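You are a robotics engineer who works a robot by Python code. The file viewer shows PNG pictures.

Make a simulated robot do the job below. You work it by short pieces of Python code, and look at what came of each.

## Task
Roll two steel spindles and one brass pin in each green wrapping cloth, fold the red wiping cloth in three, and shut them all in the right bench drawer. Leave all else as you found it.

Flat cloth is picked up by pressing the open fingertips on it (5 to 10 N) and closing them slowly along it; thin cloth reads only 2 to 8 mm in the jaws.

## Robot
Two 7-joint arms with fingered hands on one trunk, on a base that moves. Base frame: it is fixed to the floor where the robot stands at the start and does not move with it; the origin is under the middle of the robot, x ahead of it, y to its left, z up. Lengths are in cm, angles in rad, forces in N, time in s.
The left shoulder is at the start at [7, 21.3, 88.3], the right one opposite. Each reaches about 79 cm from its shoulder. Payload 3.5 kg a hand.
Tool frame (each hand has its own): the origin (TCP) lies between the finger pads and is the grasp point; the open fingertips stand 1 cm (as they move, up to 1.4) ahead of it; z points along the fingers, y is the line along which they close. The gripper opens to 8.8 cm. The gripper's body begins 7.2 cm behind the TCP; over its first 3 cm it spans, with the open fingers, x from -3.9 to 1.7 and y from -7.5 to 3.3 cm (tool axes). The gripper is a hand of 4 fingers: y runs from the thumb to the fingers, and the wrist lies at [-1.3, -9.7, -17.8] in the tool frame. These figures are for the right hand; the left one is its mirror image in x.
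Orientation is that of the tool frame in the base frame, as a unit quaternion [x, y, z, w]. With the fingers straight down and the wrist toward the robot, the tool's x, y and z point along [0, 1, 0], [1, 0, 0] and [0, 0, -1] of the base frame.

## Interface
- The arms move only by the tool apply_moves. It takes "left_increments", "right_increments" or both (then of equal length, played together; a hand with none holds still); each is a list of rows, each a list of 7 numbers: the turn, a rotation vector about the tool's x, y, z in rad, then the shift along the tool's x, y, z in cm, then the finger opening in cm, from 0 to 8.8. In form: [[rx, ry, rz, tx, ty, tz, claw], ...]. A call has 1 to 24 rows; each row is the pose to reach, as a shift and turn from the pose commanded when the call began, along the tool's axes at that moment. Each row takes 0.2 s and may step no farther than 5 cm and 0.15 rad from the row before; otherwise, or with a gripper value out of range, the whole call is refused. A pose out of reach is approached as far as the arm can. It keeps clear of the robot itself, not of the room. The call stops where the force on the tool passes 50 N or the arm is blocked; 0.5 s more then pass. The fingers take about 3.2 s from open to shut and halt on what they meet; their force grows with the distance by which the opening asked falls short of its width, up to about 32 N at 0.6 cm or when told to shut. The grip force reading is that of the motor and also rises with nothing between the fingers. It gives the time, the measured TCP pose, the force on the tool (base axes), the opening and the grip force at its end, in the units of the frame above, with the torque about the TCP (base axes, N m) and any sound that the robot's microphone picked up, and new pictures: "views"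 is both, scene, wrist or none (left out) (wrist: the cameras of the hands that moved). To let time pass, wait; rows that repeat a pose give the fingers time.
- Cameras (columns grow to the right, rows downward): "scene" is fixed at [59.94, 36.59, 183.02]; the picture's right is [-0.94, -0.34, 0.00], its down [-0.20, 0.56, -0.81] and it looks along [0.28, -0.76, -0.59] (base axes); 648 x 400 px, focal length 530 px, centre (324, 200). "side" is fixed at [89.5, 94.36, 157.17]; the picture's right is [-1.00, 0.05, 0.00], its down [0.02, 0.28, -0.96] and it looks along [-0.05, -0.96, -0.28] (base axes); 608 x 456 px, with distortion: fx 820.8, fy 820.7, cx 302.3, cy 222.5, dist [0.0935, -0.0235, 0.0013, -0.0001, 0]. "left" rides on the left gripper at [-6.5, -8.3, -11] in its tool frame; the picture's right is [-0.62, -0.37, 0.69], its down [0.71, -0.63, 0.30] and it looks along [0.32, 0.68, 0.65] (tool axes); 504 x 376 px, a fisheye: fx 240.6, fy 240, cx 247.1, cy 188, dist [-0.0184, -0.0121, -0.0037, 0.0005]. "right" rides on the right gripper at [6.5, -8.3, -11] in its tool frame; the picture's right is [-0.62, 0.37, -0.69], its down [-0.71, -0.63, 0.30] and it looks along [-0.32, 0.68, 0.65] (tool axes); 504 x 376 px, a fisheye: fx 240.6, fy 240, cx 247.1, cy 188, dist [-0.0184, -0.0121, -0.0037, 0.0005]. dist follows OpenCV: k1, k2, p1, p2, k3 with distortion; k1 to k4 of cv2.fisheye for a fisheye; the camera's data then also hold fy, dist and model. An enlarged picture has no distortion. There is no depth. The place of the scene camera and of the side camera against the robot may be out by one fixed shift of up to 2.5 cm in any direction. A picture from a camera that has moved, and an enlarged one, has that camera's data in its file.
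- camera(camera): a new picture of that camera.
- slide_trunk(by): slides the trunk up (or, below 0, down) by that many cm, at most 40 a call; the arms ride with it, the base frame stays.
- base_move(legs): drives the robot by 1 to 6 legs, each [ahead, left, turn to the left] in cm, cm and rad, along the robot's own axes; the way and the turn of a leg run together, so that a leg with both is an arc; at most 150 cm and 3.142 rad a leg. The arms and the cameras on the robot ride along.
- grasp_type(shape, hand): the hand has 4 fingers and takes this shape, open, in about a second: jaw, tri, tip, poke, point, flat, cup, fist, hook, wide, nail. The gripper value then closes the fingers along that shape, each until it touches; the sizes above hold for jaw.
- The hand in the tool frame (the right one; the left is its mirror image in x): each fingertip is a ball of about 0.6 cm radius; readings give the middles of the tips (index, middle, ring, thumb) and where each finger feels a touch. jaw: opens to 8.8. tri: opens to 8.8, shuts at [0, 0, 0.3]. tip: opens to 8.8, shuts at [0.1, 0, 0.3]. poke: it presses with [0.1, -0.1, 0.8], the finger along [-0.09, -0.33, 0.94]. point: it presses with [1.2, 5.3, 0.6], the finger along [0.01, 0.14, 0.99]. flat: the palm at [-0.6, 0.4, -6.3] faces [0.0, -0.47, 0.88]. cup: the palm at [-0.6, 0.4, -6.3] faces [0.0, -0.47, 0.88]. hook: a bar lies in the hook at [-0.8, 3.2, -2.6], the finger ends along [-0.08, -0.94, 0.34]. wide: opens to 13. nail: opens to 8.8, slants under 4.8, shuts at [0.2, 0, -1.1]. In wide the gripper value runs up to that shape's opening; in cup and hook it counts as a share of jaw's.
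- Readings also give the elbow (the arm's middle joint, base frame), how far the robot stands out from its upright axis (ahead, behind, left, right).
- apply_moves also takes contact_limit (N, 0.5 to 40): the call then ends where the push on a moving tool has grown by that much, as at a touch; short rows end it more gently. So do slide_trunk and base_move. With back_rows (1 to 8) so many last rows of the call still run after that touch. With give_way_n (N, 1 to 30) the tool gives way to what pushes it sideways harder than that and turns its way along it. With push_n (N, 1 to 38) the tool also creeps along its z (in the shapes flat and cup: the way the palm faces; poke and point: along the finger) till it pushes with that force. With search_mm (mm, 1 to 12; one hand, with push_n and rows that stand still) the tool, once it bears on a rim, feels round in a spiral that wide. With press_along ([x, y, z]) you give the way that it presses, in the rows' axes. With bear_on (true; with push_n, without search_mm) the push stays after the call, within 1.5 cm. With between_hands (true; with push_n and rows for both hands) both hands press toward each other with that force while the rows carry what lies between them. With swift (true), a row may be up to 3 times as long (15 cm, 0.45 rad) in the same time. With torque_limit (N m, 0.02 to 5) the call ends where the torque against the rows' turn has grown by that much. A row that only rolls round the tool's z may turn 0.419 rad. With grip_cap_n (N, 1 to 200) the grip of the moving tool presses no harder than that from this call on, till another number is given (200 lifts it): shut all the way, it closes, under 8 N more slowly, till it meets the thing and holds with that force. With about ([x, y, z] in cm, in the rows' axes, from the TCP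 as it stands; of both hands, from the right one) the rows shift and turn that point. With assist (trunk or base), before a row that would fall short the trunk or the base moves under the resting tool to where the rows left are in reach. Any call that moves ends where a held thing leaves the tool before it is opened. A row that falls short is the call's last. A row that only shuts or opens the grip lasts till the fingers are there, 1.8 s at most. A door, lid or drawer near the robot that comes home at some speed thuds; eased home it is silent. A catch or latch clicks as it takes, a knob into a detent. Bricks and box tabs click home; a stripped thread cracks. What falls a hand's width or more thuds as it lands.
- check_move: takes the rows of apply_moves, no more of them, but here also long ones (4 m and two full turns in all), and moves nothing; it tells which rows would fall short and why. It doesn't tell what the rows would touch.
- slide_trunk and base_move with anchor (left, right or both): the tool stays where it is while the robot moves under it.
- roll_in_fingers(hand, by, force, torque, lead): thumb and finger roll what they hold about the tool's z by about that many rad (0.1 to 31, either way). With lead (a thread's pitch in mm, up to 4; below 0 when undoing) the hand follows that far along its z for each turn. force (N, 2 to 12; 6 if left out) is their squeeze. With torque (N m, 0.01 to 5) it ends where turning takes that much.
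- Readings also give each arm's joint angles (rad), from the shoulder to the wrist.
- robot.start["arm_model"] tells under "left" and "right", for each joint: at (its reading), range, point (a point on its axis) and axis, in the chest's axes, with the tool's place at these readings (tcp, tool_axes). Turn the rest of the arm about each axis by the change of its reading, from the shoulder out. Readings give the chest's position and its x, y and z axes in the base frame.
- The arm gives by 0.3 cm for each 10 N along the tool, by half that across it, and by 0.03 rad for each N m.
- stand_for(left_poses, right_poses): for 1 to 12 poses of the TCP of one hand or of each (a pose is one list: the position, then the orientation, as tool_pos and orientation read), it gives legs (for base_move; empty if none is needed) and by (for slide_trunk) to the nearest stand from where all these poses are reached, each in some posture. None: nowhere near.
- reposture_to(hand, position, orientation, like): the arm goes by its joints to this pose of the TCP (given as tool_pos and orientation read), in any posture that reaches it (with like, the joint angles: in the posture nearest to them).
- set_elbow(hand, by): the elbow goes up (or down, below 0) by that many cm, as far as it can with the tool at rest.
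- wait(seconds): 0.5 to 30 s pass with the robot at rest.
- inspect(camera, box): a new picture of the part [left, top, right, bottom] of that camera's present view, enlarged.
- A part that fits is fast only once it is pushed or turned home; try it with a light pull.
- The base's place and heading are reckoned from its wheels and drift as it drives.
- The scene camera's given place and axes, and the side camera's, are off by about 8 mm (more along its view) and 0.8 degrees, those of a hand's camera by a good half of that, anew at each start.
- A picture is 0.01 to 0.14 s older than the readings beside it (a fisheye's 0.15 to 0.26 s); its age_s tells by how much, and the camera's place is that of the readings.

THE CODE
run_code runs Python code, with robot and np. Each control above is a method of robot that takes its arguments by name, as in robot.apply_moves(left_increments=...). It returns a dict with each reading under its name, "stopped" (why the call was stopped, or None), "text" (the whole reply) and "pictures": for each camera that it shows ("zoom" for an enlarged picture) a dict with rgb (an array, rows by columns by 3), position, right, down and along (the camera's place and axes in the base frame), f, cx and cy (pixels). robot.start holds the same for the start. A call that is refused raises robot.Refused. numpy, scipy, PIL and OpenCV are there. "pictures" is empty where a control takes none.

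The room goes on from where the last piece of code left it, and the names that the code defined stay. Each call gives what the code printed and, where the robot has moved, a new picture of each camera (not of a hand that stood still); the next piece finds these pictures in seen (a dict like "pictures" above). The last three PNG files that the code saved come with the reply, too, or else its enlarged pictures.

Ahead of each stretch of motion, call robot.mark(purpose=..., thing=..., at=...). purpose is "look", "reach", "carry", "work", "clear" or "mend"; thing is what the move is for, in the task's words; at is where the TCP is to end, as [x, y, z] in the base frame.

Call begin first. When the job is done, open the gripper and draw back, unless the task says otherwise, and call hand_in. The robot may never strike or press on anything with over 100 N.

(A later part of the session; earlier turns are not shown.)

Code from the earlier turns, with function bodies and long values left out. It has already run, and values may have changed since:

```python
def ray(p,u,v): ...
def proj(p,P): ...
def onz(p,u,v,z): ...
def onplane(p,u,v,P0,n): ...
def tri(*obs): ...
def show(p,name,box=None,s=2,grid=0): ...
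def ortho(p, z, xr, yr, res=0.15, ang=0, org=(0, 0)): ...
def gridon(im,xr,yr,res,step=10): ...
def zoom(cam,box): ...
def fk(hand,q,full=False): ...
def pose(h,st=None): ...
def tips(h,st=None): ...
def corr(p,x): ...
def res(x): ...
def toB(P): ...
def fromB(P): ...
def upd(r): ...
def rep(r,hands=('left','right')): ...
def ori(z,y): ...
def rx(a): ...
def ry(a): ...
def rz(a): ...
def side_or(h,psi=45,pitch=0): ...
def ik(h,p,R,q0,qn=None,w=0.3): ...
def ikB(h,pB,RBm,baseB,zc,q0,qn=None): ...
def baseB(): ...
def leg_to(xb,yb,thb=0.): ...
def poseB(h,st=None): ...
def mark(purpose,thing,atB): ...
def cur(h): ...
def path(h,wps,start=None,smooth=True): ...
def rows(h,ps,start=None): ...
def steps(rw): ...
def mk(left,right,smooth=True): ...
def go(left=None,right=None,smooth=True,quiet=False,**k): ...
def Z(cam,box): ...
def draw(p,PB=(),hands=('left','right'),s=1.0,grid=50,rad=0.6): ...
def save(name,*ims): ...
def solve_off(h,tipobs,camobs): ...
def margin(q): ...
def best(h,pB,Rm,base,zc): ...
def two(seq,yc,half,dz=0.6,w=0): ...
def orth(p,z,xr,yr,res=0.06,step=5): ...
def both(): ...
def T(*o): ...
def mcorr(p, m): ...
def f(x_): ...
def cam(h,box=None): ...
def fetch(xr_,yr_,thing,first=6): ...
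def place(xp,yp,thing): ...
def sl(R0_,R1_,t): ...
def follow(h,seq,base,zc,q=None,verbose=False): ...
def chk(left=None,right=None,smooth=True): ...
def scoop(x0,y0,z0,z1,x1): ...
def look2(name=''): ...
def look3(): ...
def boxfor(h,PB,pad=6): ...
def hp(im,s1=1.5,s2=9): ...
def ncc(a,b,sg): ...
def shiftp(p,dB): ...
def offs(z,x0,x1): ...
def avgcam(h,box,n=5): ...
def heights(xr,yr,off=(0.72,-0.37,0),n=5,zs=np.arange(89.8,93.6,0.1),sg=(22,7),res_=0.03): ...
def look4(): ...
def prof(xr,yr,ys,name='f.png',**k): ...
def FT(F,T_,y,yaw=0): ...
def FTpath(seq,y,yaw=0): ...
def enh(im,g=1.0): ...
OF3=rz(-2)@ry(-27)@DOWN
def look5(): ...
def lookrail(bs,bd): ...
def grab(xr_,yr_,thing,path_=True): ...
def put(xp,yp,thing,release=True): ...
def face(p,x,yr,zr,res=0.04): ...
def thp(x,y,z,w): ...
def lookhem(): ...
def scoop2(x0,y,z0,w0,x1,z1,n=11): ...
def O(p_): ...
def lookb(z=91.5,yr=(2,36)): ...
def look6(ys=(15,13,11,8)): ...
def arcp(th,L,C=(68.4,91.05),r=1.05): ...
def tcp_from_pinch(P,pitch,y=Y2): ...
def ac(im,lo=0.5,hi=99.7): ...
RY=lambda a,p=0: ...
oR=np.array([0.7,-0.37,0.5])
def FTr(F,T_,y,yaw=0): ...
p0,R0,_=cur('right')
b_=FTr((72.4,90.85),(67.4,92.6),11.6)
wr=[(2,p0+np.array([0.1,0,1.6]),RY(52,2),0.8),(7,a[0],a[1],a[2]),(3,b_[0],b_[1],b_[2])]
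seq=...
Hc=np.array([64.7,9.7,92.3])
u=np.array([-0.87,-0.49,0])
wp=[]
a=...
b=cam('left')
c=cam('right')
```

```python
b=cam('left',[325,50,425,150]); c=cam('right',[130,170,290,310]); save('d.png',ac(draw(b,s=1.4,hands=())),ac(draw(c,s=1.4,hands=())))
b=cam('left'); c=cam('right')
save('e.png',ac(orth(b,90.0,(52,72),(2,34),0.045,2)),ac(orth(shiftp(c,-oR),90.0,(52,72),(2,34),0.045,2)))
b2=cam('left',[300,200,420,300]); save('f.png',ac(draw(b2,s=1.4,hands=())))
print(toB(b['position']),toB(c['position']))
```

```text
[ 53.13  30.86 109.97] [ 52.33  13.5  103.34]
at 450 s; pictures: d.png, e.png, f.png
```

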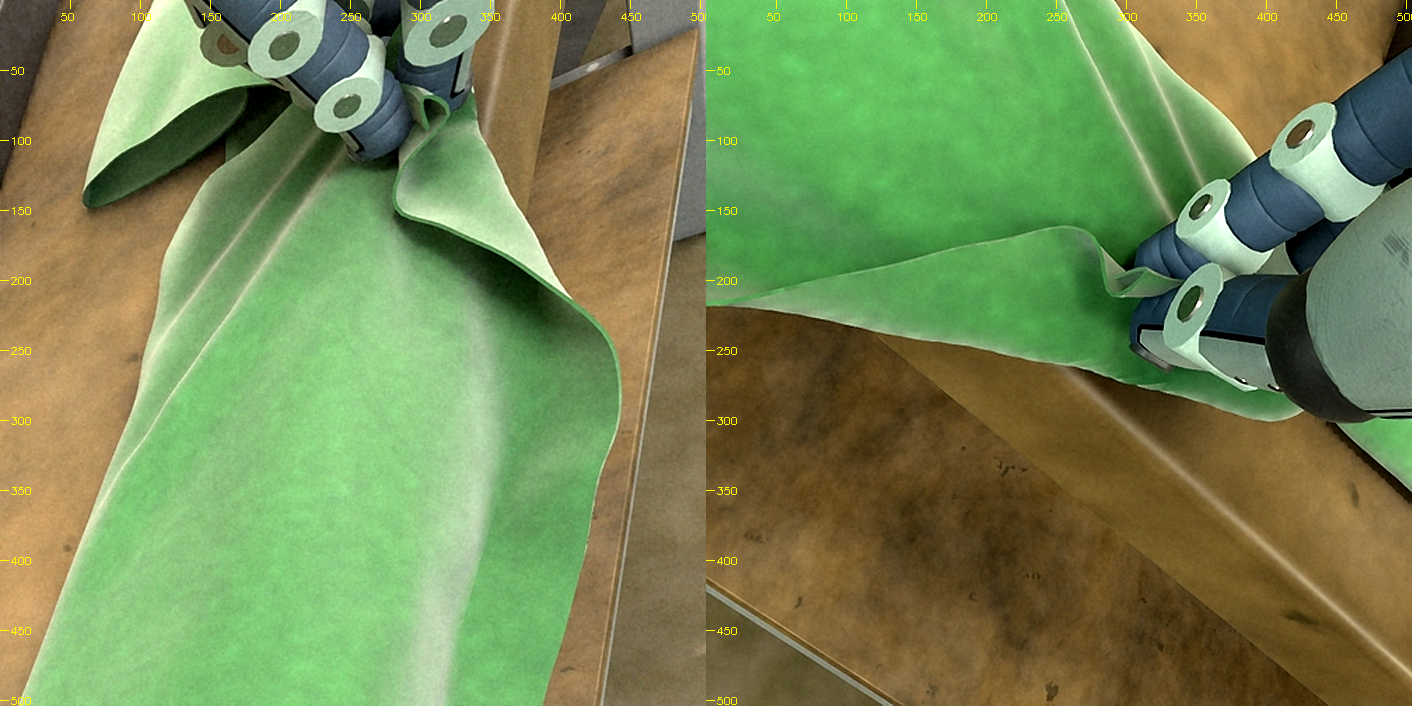

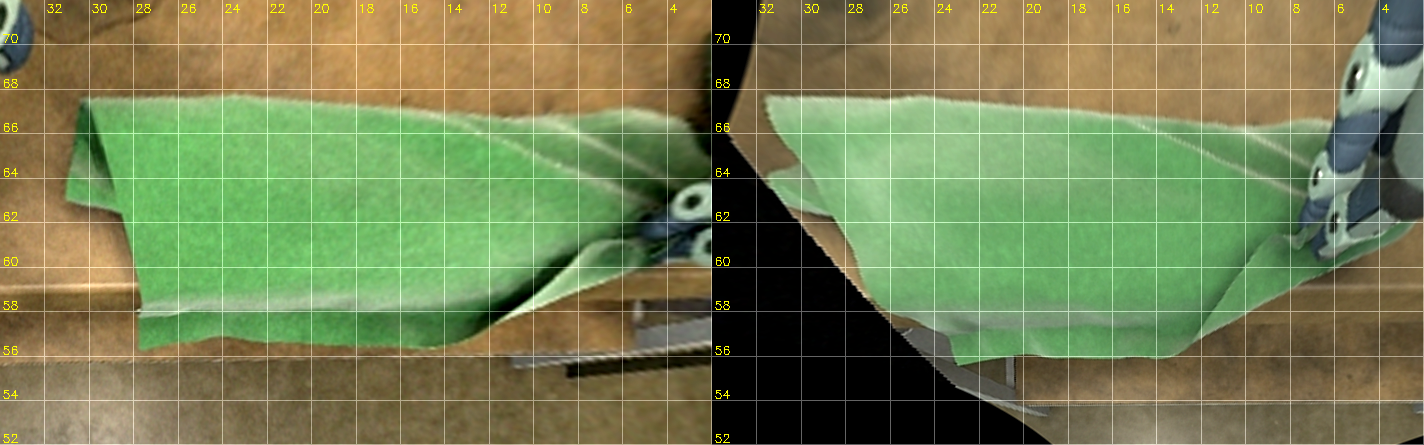

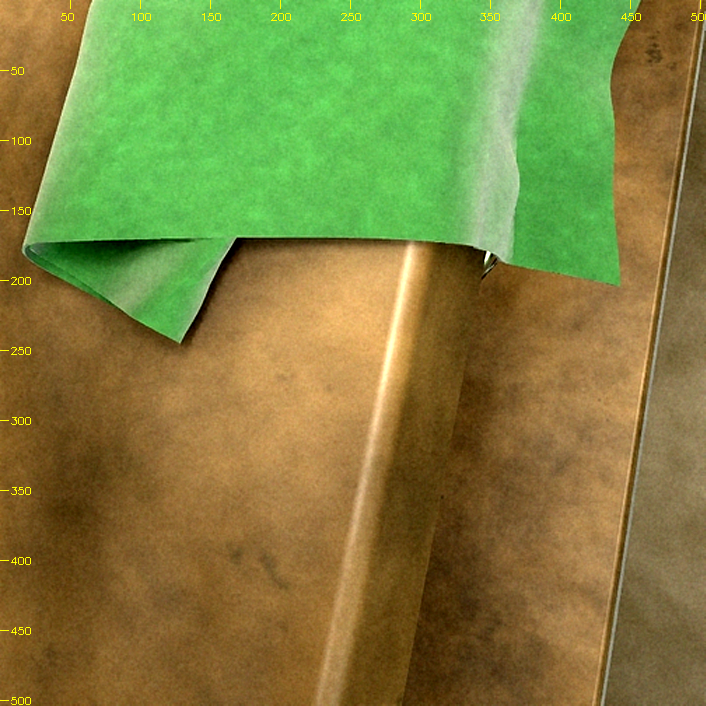

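```python
p0,R0,_=cur('right'); yv=R0[:,1]
wr=[(1,p0-yv*w/2+np.array([0,0,0.1*w]),R0,w) for w in (0.7,1.4,2.1,2.8)]
p1=wr[-1][1]
wr+=[(1,p1+np.array([-0.2,0.3,0.3]),R0,3.4),(3,p1+np.array([-3.6,0.6,0.0]),R0,3.4),(2,p1+np.array([-5.0,0.0,1.5]),RY(2,-2),3.4),(5,(60.0,1.0,101.0),RY(12,8),3.4)]
mark('clear','green wrapping cloth',wr[-1][1])
r=go(right=wr,smooth=False)
b=cam('left',[280,20,440,280]); c=cam('right',[60,0,330,270]); save('d.png',ac(draw(b,s=1.4,hands=())),ac(draw(c,s=1.4,hands=())))
b=cam('left'); c=cam('right')
save('e.png',orth(b,91.5,(52,72),(3,33),0.045),orth(shiftp(c,-oR),91.5,(52,72),(3,33),0.045))
```

```text
t 453.2 stopped: None
right B [ 59.97   1.06 101.11] z [-0.14 -0.03 -0.99] y [ 0.97  0.21 -0.14] F [-0.35 -0.94 -1.  ] w 3.4 gf 0.1 q [ 2.01  0.81  1.07  2.16  1.02  0.3  -0.5 ]
at 453 s; pictures: scene, right, side, d.png, e.png
```

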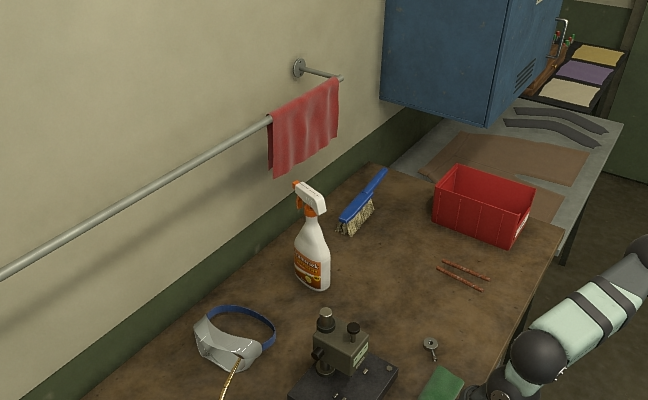

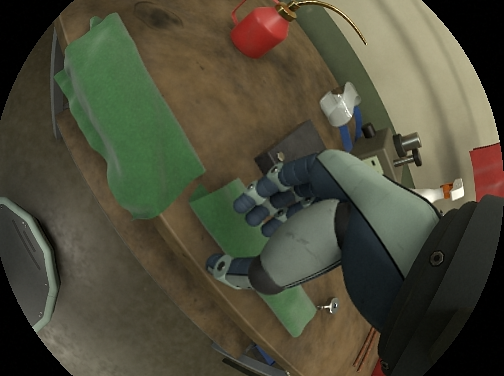

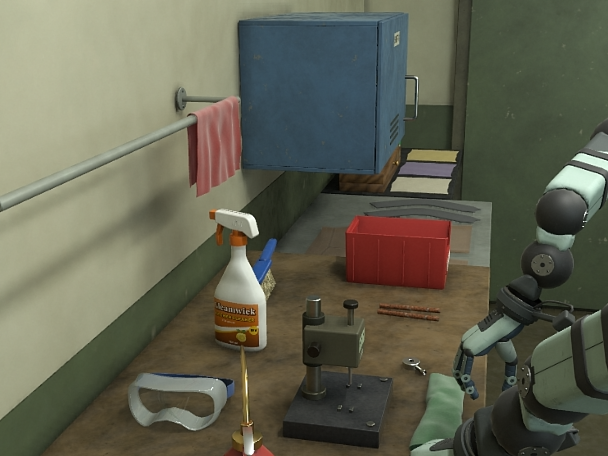

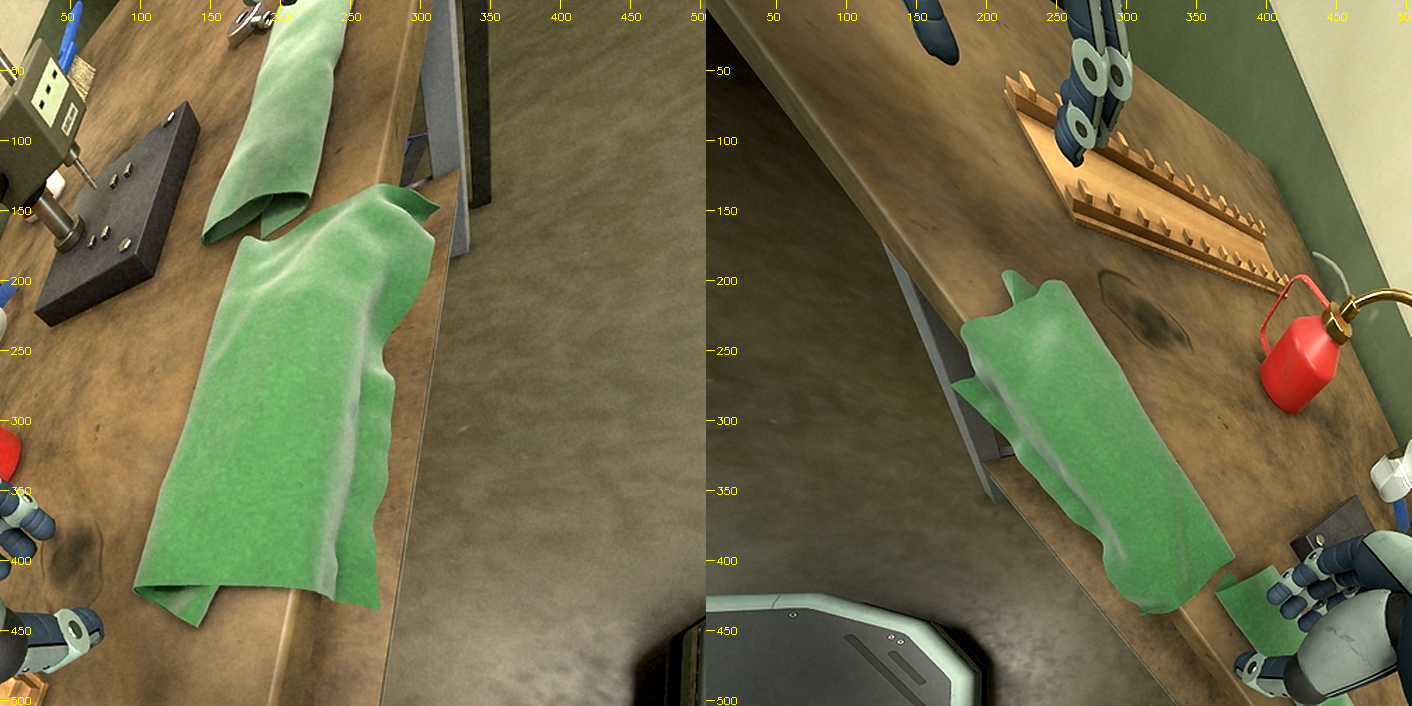

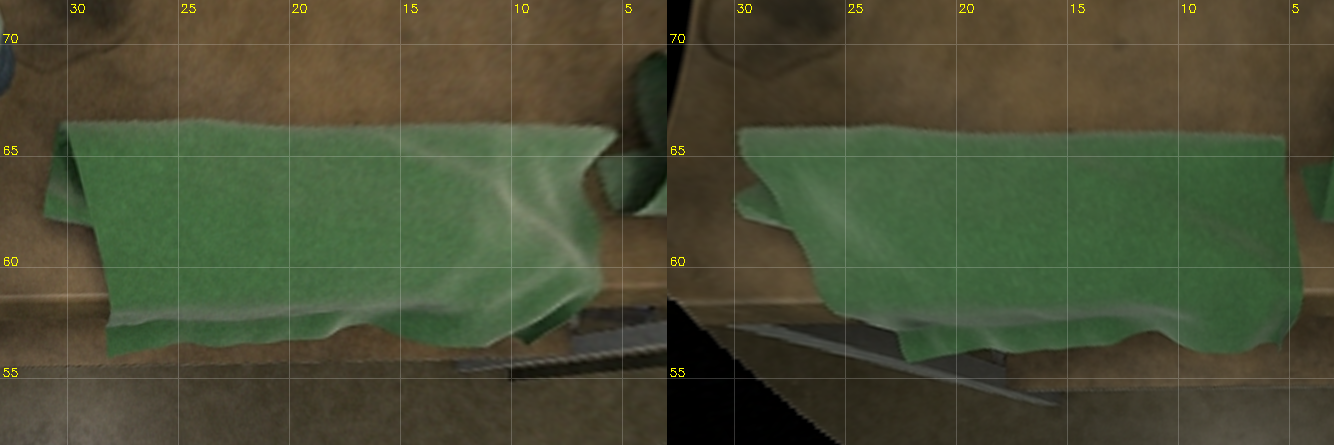

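```python
mark('reach','green wrapping cloth',(59.4,17.1,86.8))
r=upd(robot.grasp_type(shape='flat',hand='left'))
wl=[(7,(60.0,21.0,93.5),sl(cur('left')[1],OF3,0.75),8.8),(4,(59.2,17.1,89.0),OF3,8.8)]
wr=[(11,(66.0,-3.0,104.0),RY(12,14),3.4)]
chk(left=wl,right=wr)
r=go(left=wl,right=wr)
print([np.round(toB(t),2) for t in tips('left')])
b=cam('left'); c=cam('right'); save('d.png',draw(b,s=1.4,hands=()),draw(c,s=1.4,hands=()))
c=cam('right',[20,20,200,220]); save('e.png',ac(draw(c,s=1.4,hands=())))
```

```text
{'left_increments': (11, (2.02, 0.073)), 'right_increments': (11, (0.71, 0.009))} ['every row is in reach']
t 458.5 stopped: None
left B [59.21 17.14 88.97] z [ 0.46 -0.01 -0.89] y [ 0.89 -0.03  0.46] F [0.67 0.2  0.3 ] w 8.06 gf 0.1 q [ 1.14  0.22  1.27  1.87  0.79  1.66 -0.51]
right B [ 65.99  -3.06 103.96] z [-0.23 -0.05 -0.97] y [ 0.95  0.2  -0.24] F [-0.28 -0.81 -0.6 ] w 3.4 gf 0.1 q [ 2.04  0.78  1.07  1.79  1.05  0.01 -0.77]
[array([65.46, 15.97, 94.49]), array([66.35, 17.77, 94.48]), array([65.63, 19.7 , 94.46]), array([61.56, 13.61, 94.69])]
at 459 s; pictures: scene, right, left, side, d.png, e.png
```

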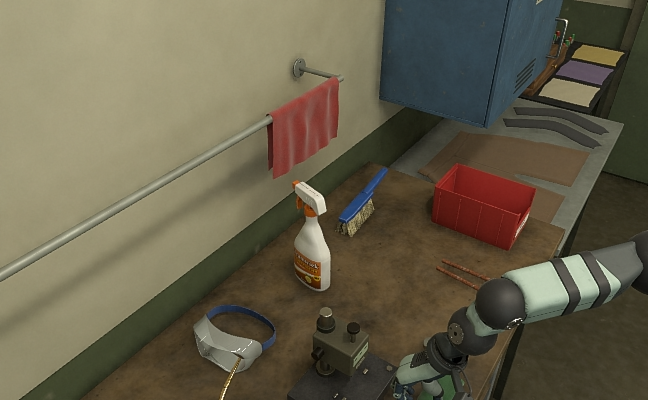

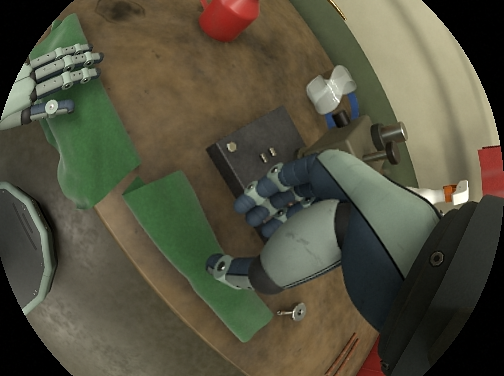

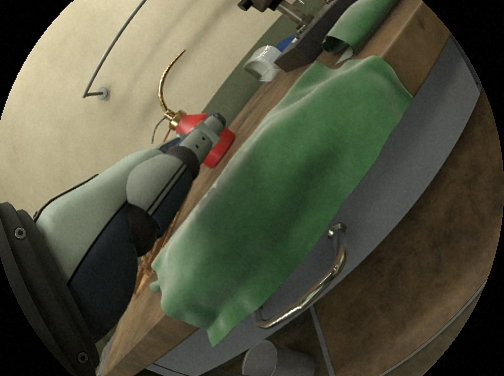

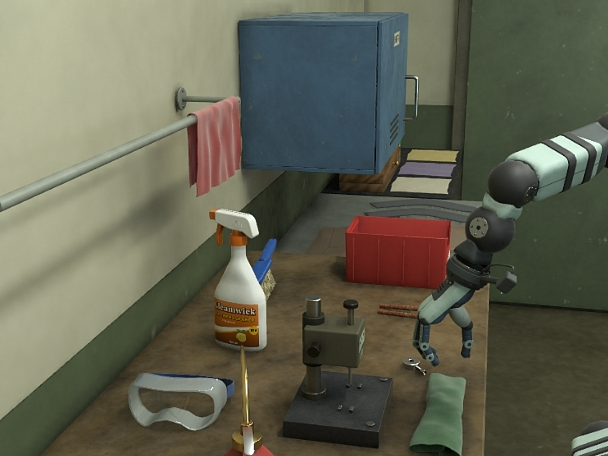

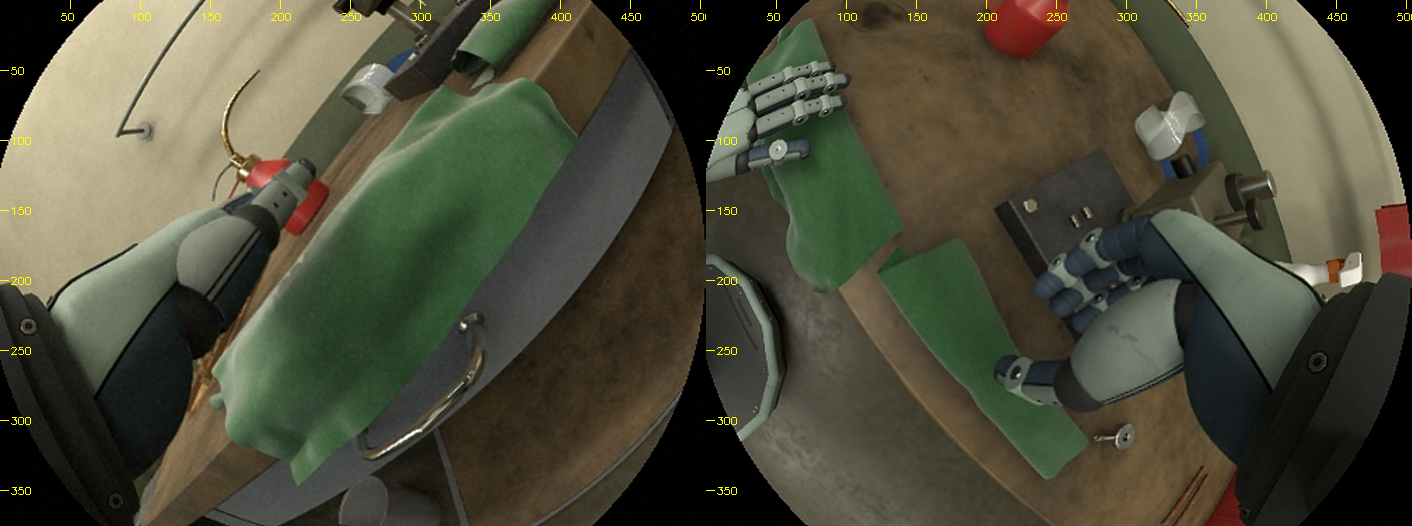

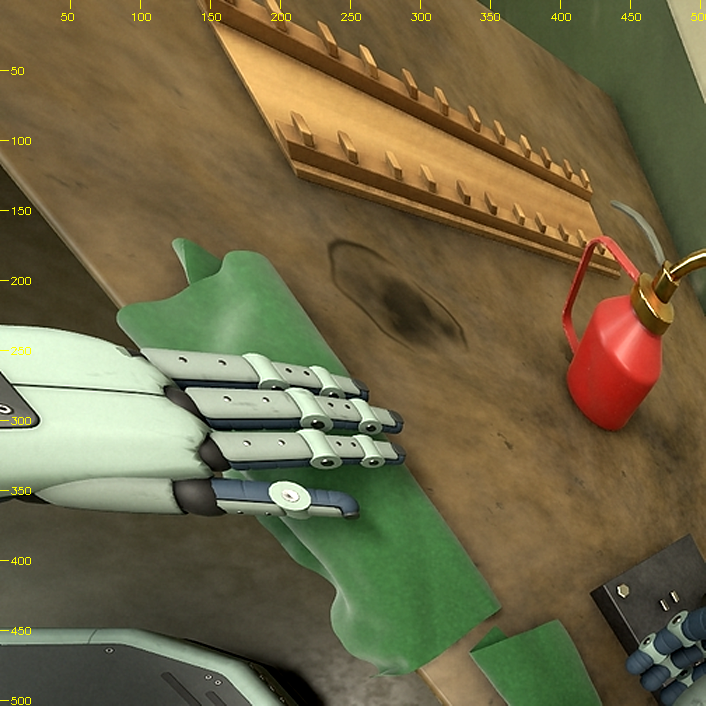

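```python
mark('work','green wrapping cloth',(60.3,17.1,86.6))
r=go(left=[(6,(60.3,17.1,86.45),OF3,8.8)],smooth=False,contact_limit=4)
print([np.round(toB(t),2) for t in tips('left')])
b=cam('left',[120,40,420,340]); c=cam('right',[20,20,200,220]); save('d.png',ac(draw(b,s=1.4,hands=())),ac(draw(c,s=1.4,hands=())))
```

```text
t 460.1 stopped: None
left B [60.3  17.05 86.6 ] z [ 0.45 -0.02 -0.89] y [ 0.89 -0.03  0.45] F [ 0.85 -0.06  2.9 ] w 8.06 gf 0.0 q [ 1.21  0.15  1.13  1.77  0.75  1.57 -0.39]
[array([66.57, 15.92, 92.1 ]), array([67.46, 17.73, 92.07]), array([66.74, 19.65, 92.04]), array([62.69, 13.56, 92.36])]
at 460 s; pictures: scene, left, side, d.png
```

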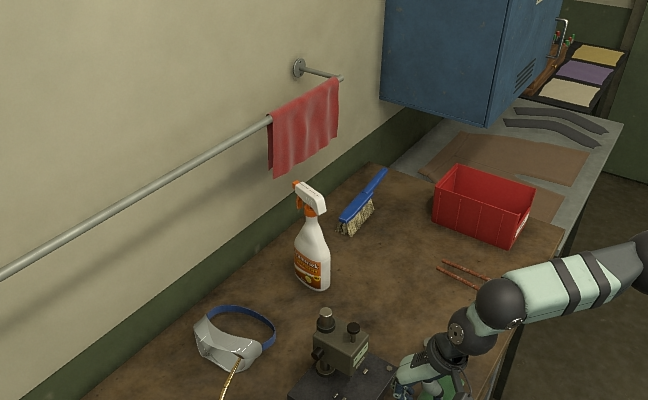

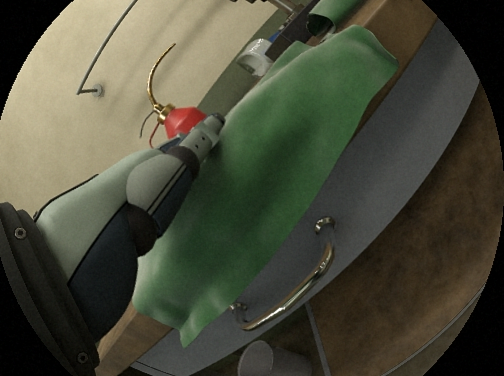

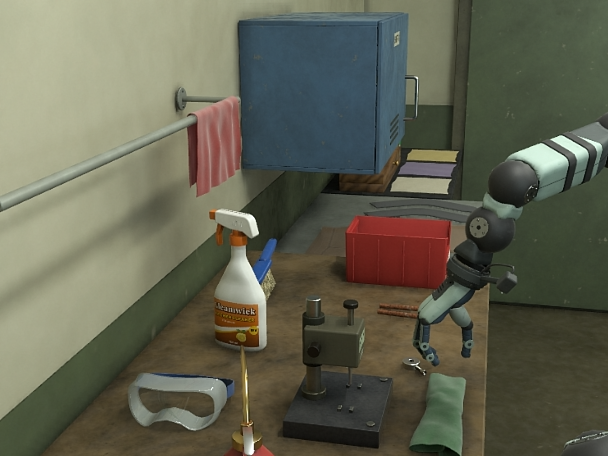

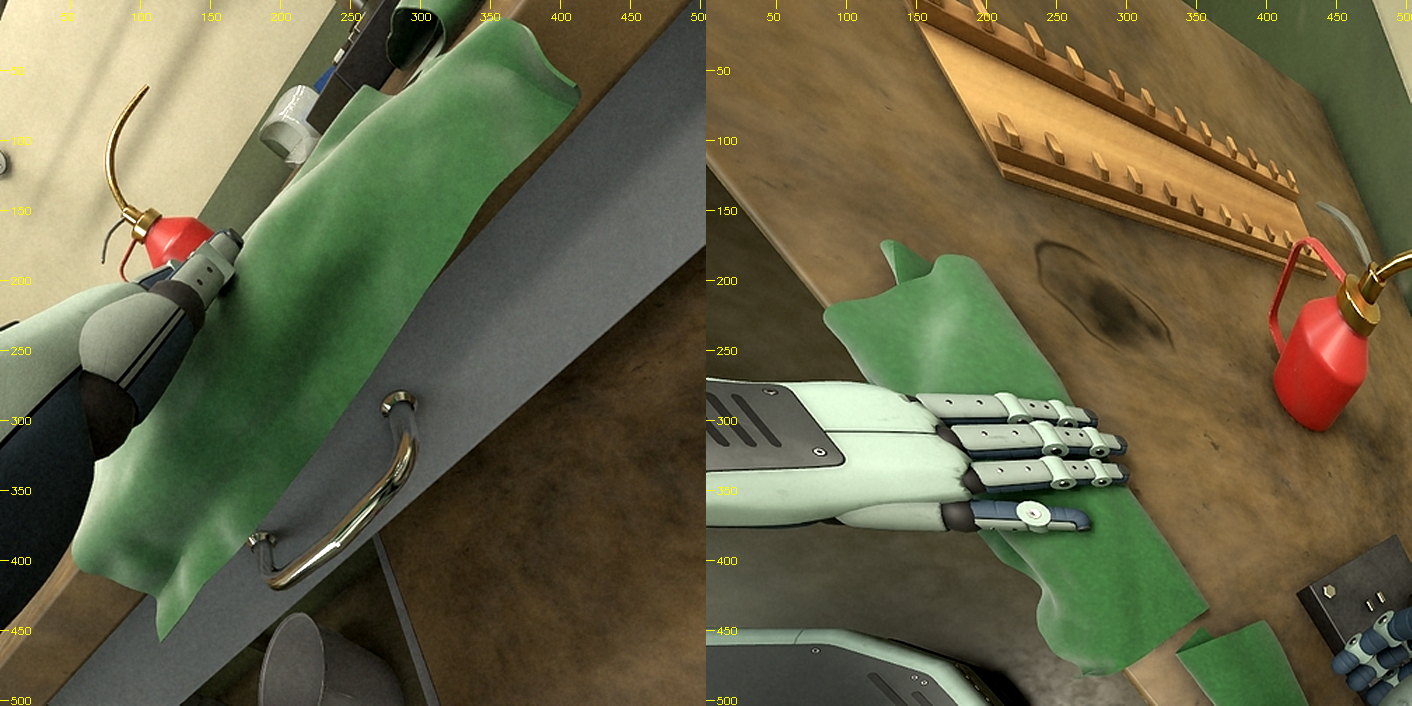

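```python
mark('work','green wrapping cloth',(69.3,17.1,86.4))
r=go(left=[(1,(60.7,17.1,86.35),OF3,8.8),(5,(64.6,17.1,86.35),OF3,8.8)],smooth=False)
def lookr(z=91.0):
    b=cam('left',[120,20,420,320]); c=cam('right',[20,10,220,230]); save('d.png',ac(draw(b,s=1.4,hands=())),ac(draw(c,s=1.4,hands=())))
    save('e.png',orth(shiftp(cam('right'),-oR),z,(56,88),(2,34),0.05))
lookr()
```

```text
t 461.7 stopped: None
left B [64.58 17.01 86.67] z [ 0.46 -0.02 -0.89] y [ 0.89 -0.03  0.46] F [-0.08 -1.17  8.3 ] w 8.06 gf 0.1 q [ 1.33  0.09  1.01  1.66  0.68  1.4  -0.34]
at 463 s; pictures: scene, left, side, d.png, e.png
```

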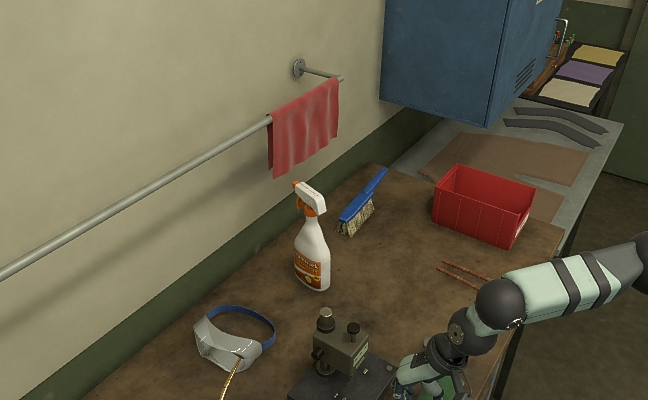

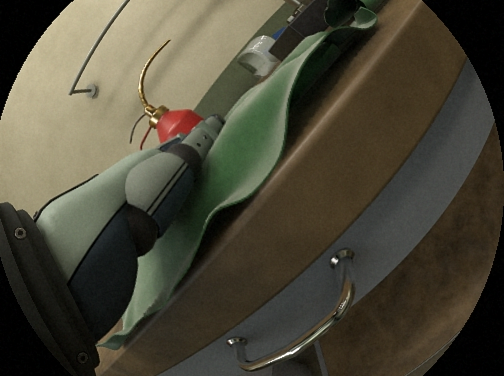

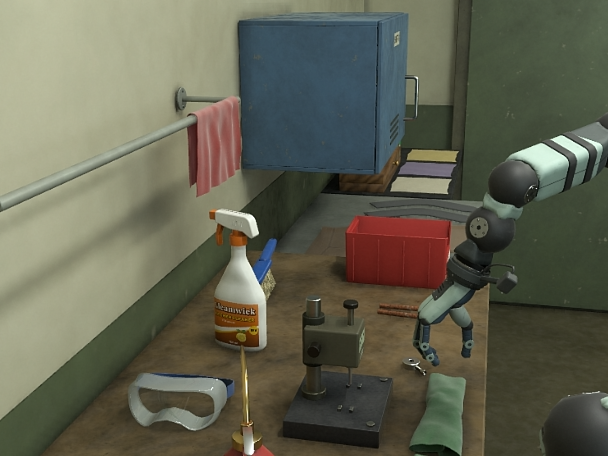

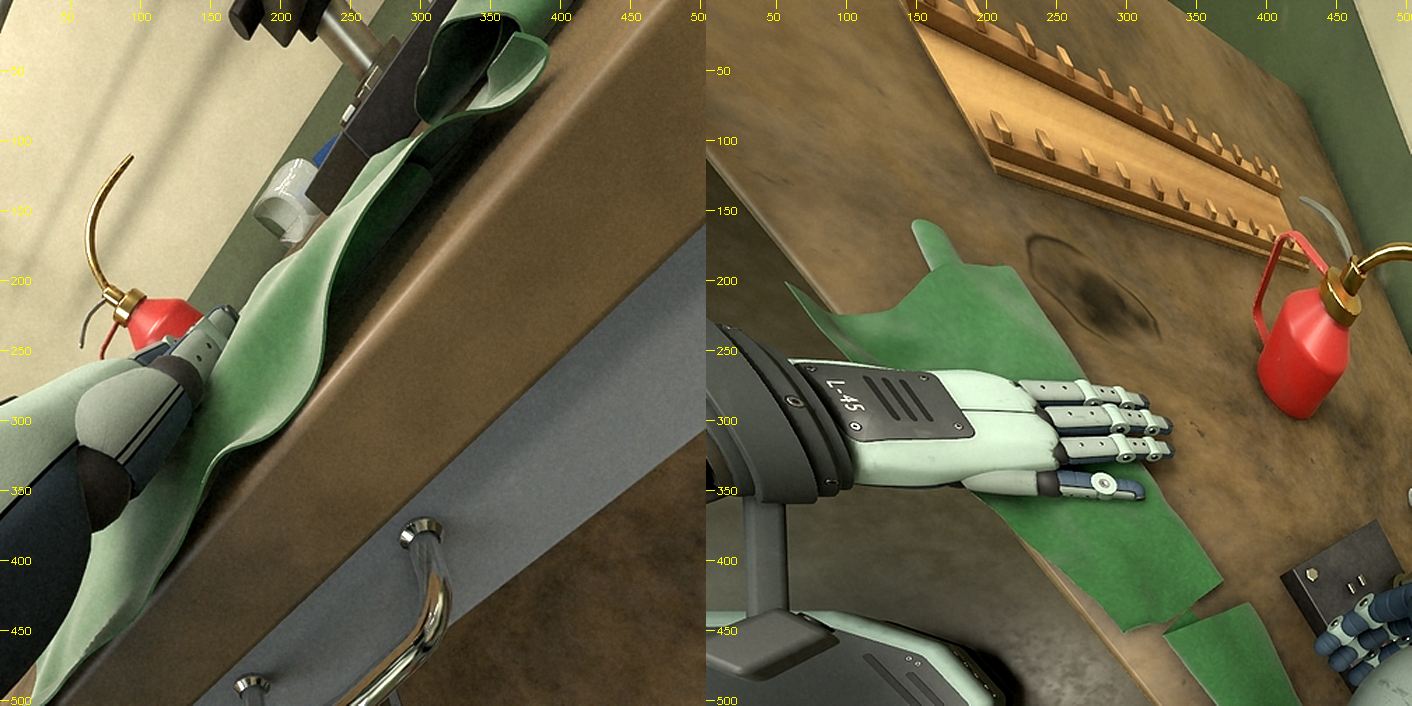

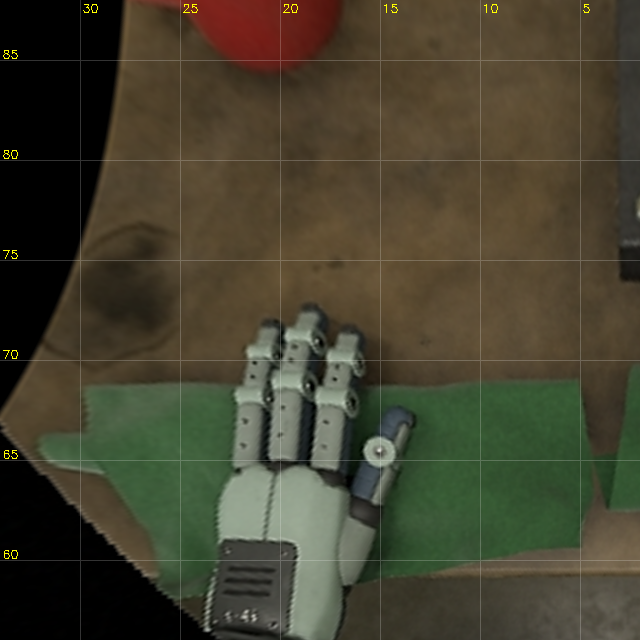

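```python
mark('work','green wrapping cloth',(65.7,17.1,88.0))
r=go(left=[(7,(70.6,17.1,86.5),OF3,8.8),(2,(70.6,17.1,88.7),OF3,8.8),(3,(66.2,17.1,88.9),OF3,8.8),(1,(65.6,17.1,88.2),OF3,8.8)],smooth=False)
lookr()
```

```text
t 466.4 stopped: None
left B [65.63 17.22 87.7 ] z [ 0.45 -0.01 -0.89] y [ 0.89 -0.04  0.45] F [0.92 0.06 0.6 ] w 8.06 gf 0.1 q [ 1.35  0.1   1.05  1.65  0.76  1.36 -0.32]
at 466 s; pictures: scene, left, side, d.png, e.png
```

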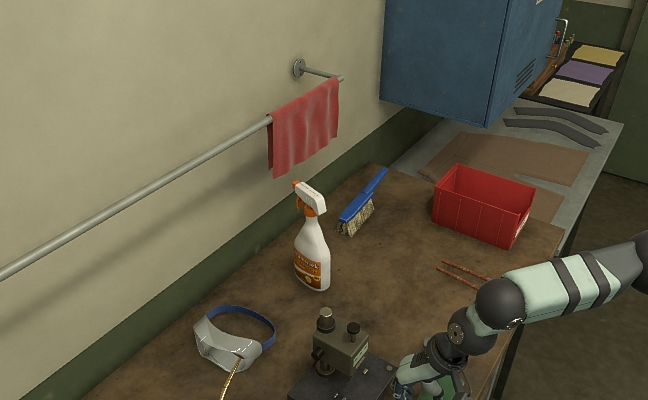

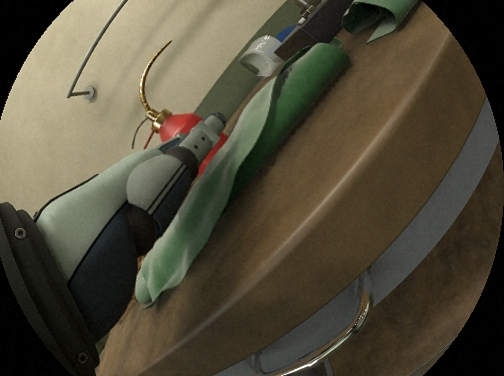

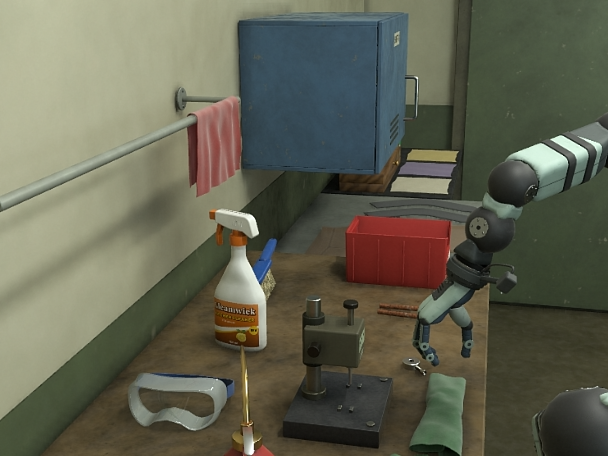

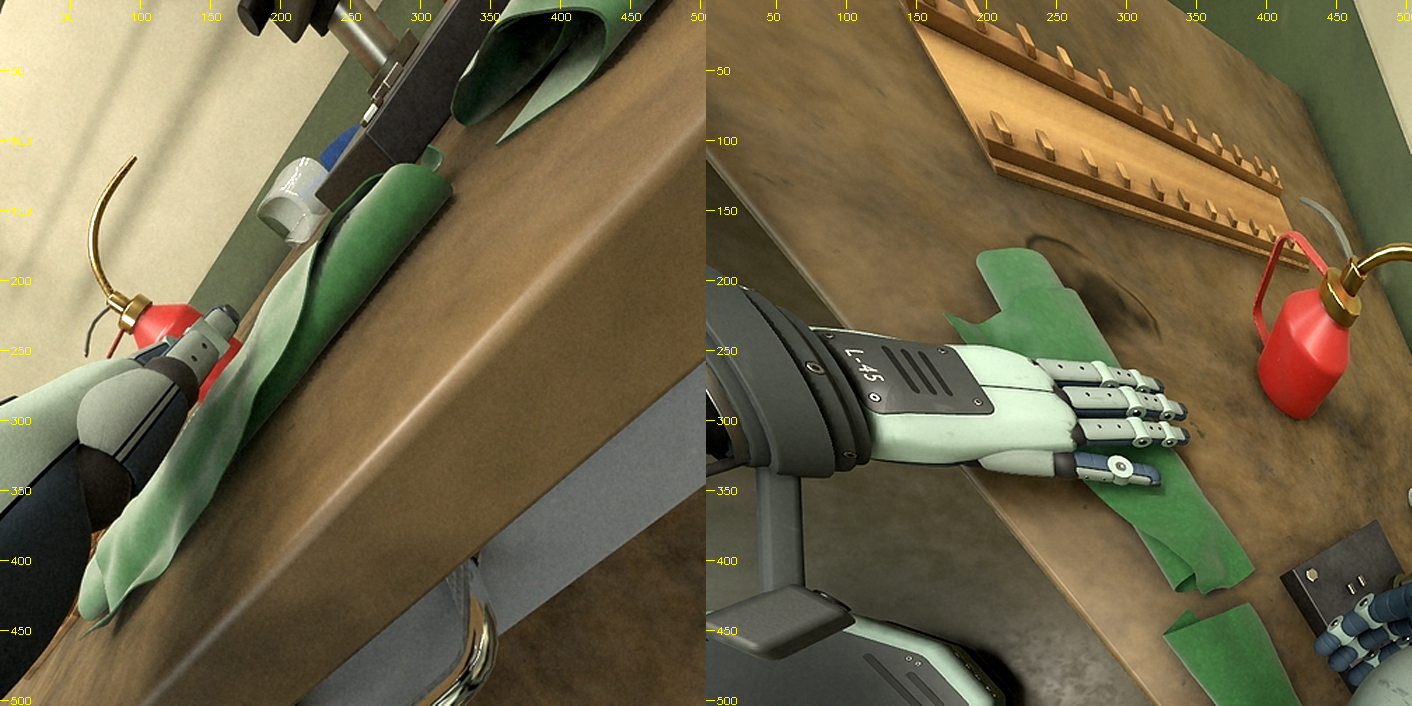

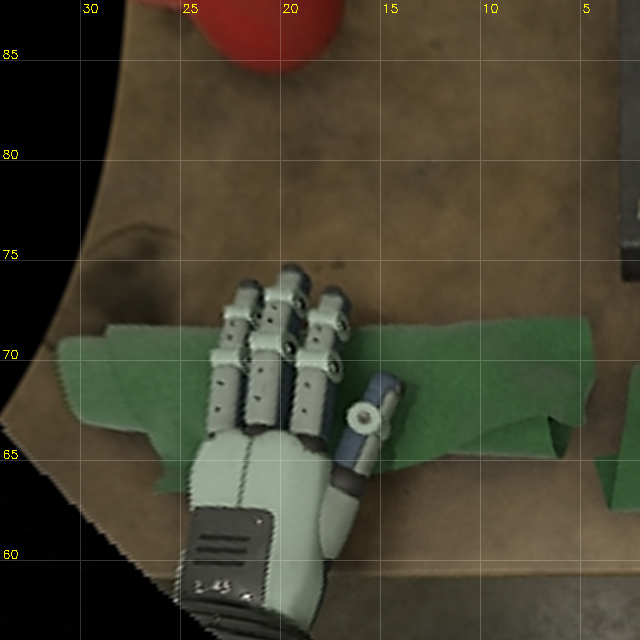

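```python
mark('work','green wrapping cloth',(71.2,17.1,88.2))
r=go(left=[(2,(66.0,17.1,86.55),OF3,8.8),(12,(76.5,17.1,86.5),OF3,8.8),(2,(76.5,17.1,88.7),OF3,8.8),(4,(71.2,17.1,88.8),OF3,8.8)],smooth=False)
lookr()
```

```text
t 470.9 stopped: None
left B [71.2  17.12 88.9 ] z [ 0.45 -0.02 -0.89] y [ 0.89 -0.03  0.45] F [ 1.22 -0.27  0.4 ] w 8.06 gf 0.0 q [ 1.49  0.02  0.92  1.49  0.66  1.14 -0.28]
at 471 s; pictures: scene, left, side, d.png, e.png
```

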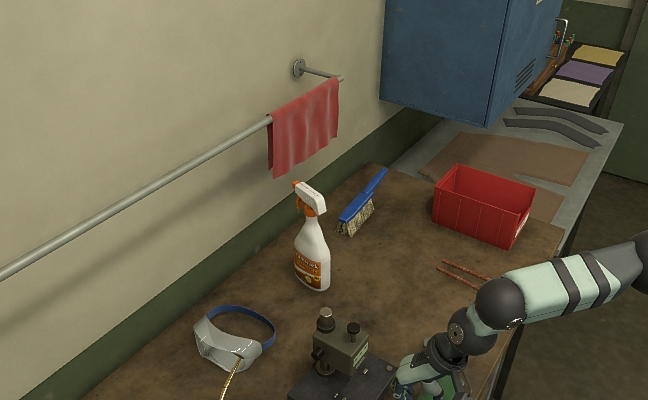

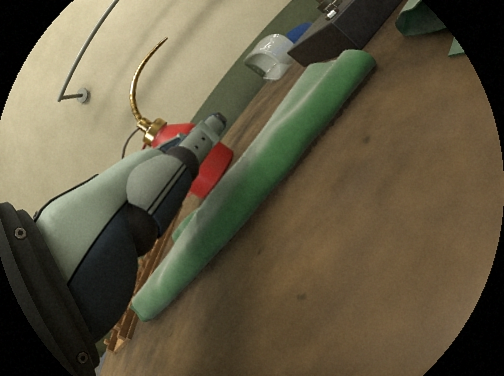

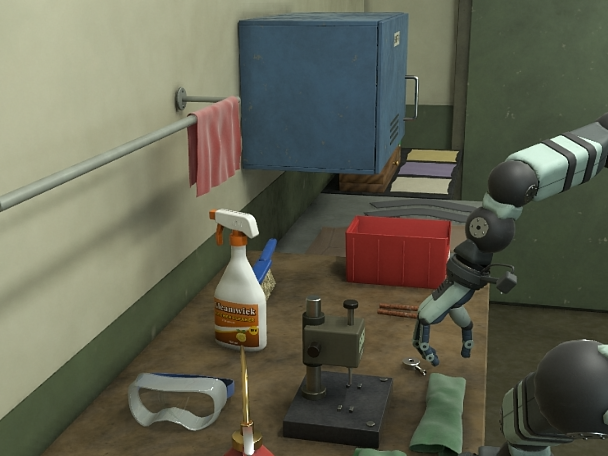

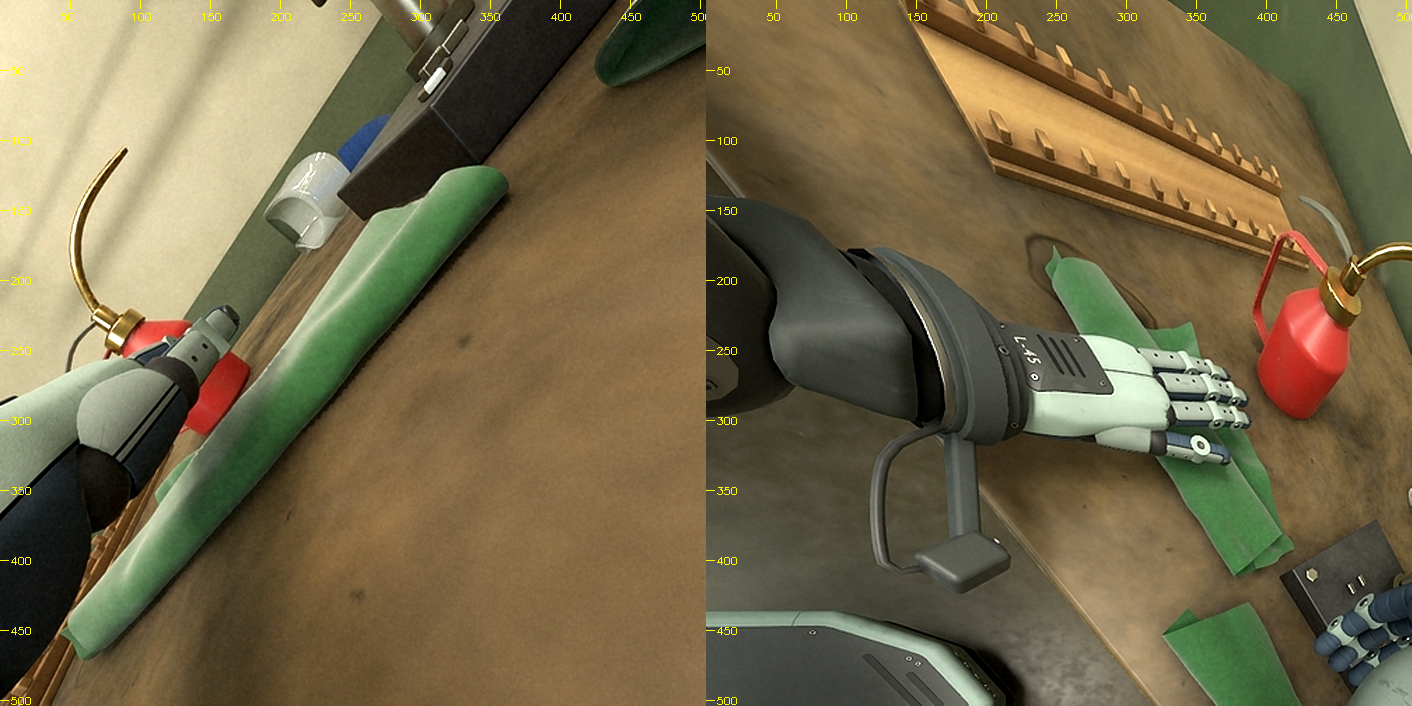

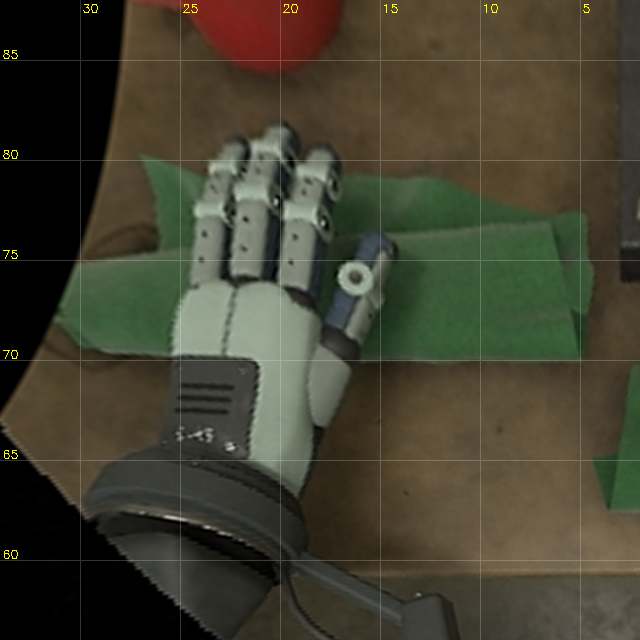

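```python
mark('work','green wrapping cloth',(72.6,17.1,88.3))
r=go(left=[(2,(68.9,17.1,88.0),OF3,8.8),(2,(69.0,17.1,86.55),OF3,8.8),(9,(76.6,17.1,86.5),OF3,8.8),(2,(76.5,17.1,88.5),OF3,8.8),(3,(72.8,17.1,88.4),OF3,8.8)],smooth=False)
lookr()
```

```text
t 475.0 stopped: None
left B [72.77 17.13 88.35] z [ 0.46 -0.02 -0.89] y [ 0.89 -0.02  0.46] F [1.18 0.24 0.4 ] w 8.06 gf 0.1 q [ 1.5  -0.03  0.86  1.41  0.62  1.08 -0.26]
at 475 s; pictures: scene, left, side, d.png, e.png
```

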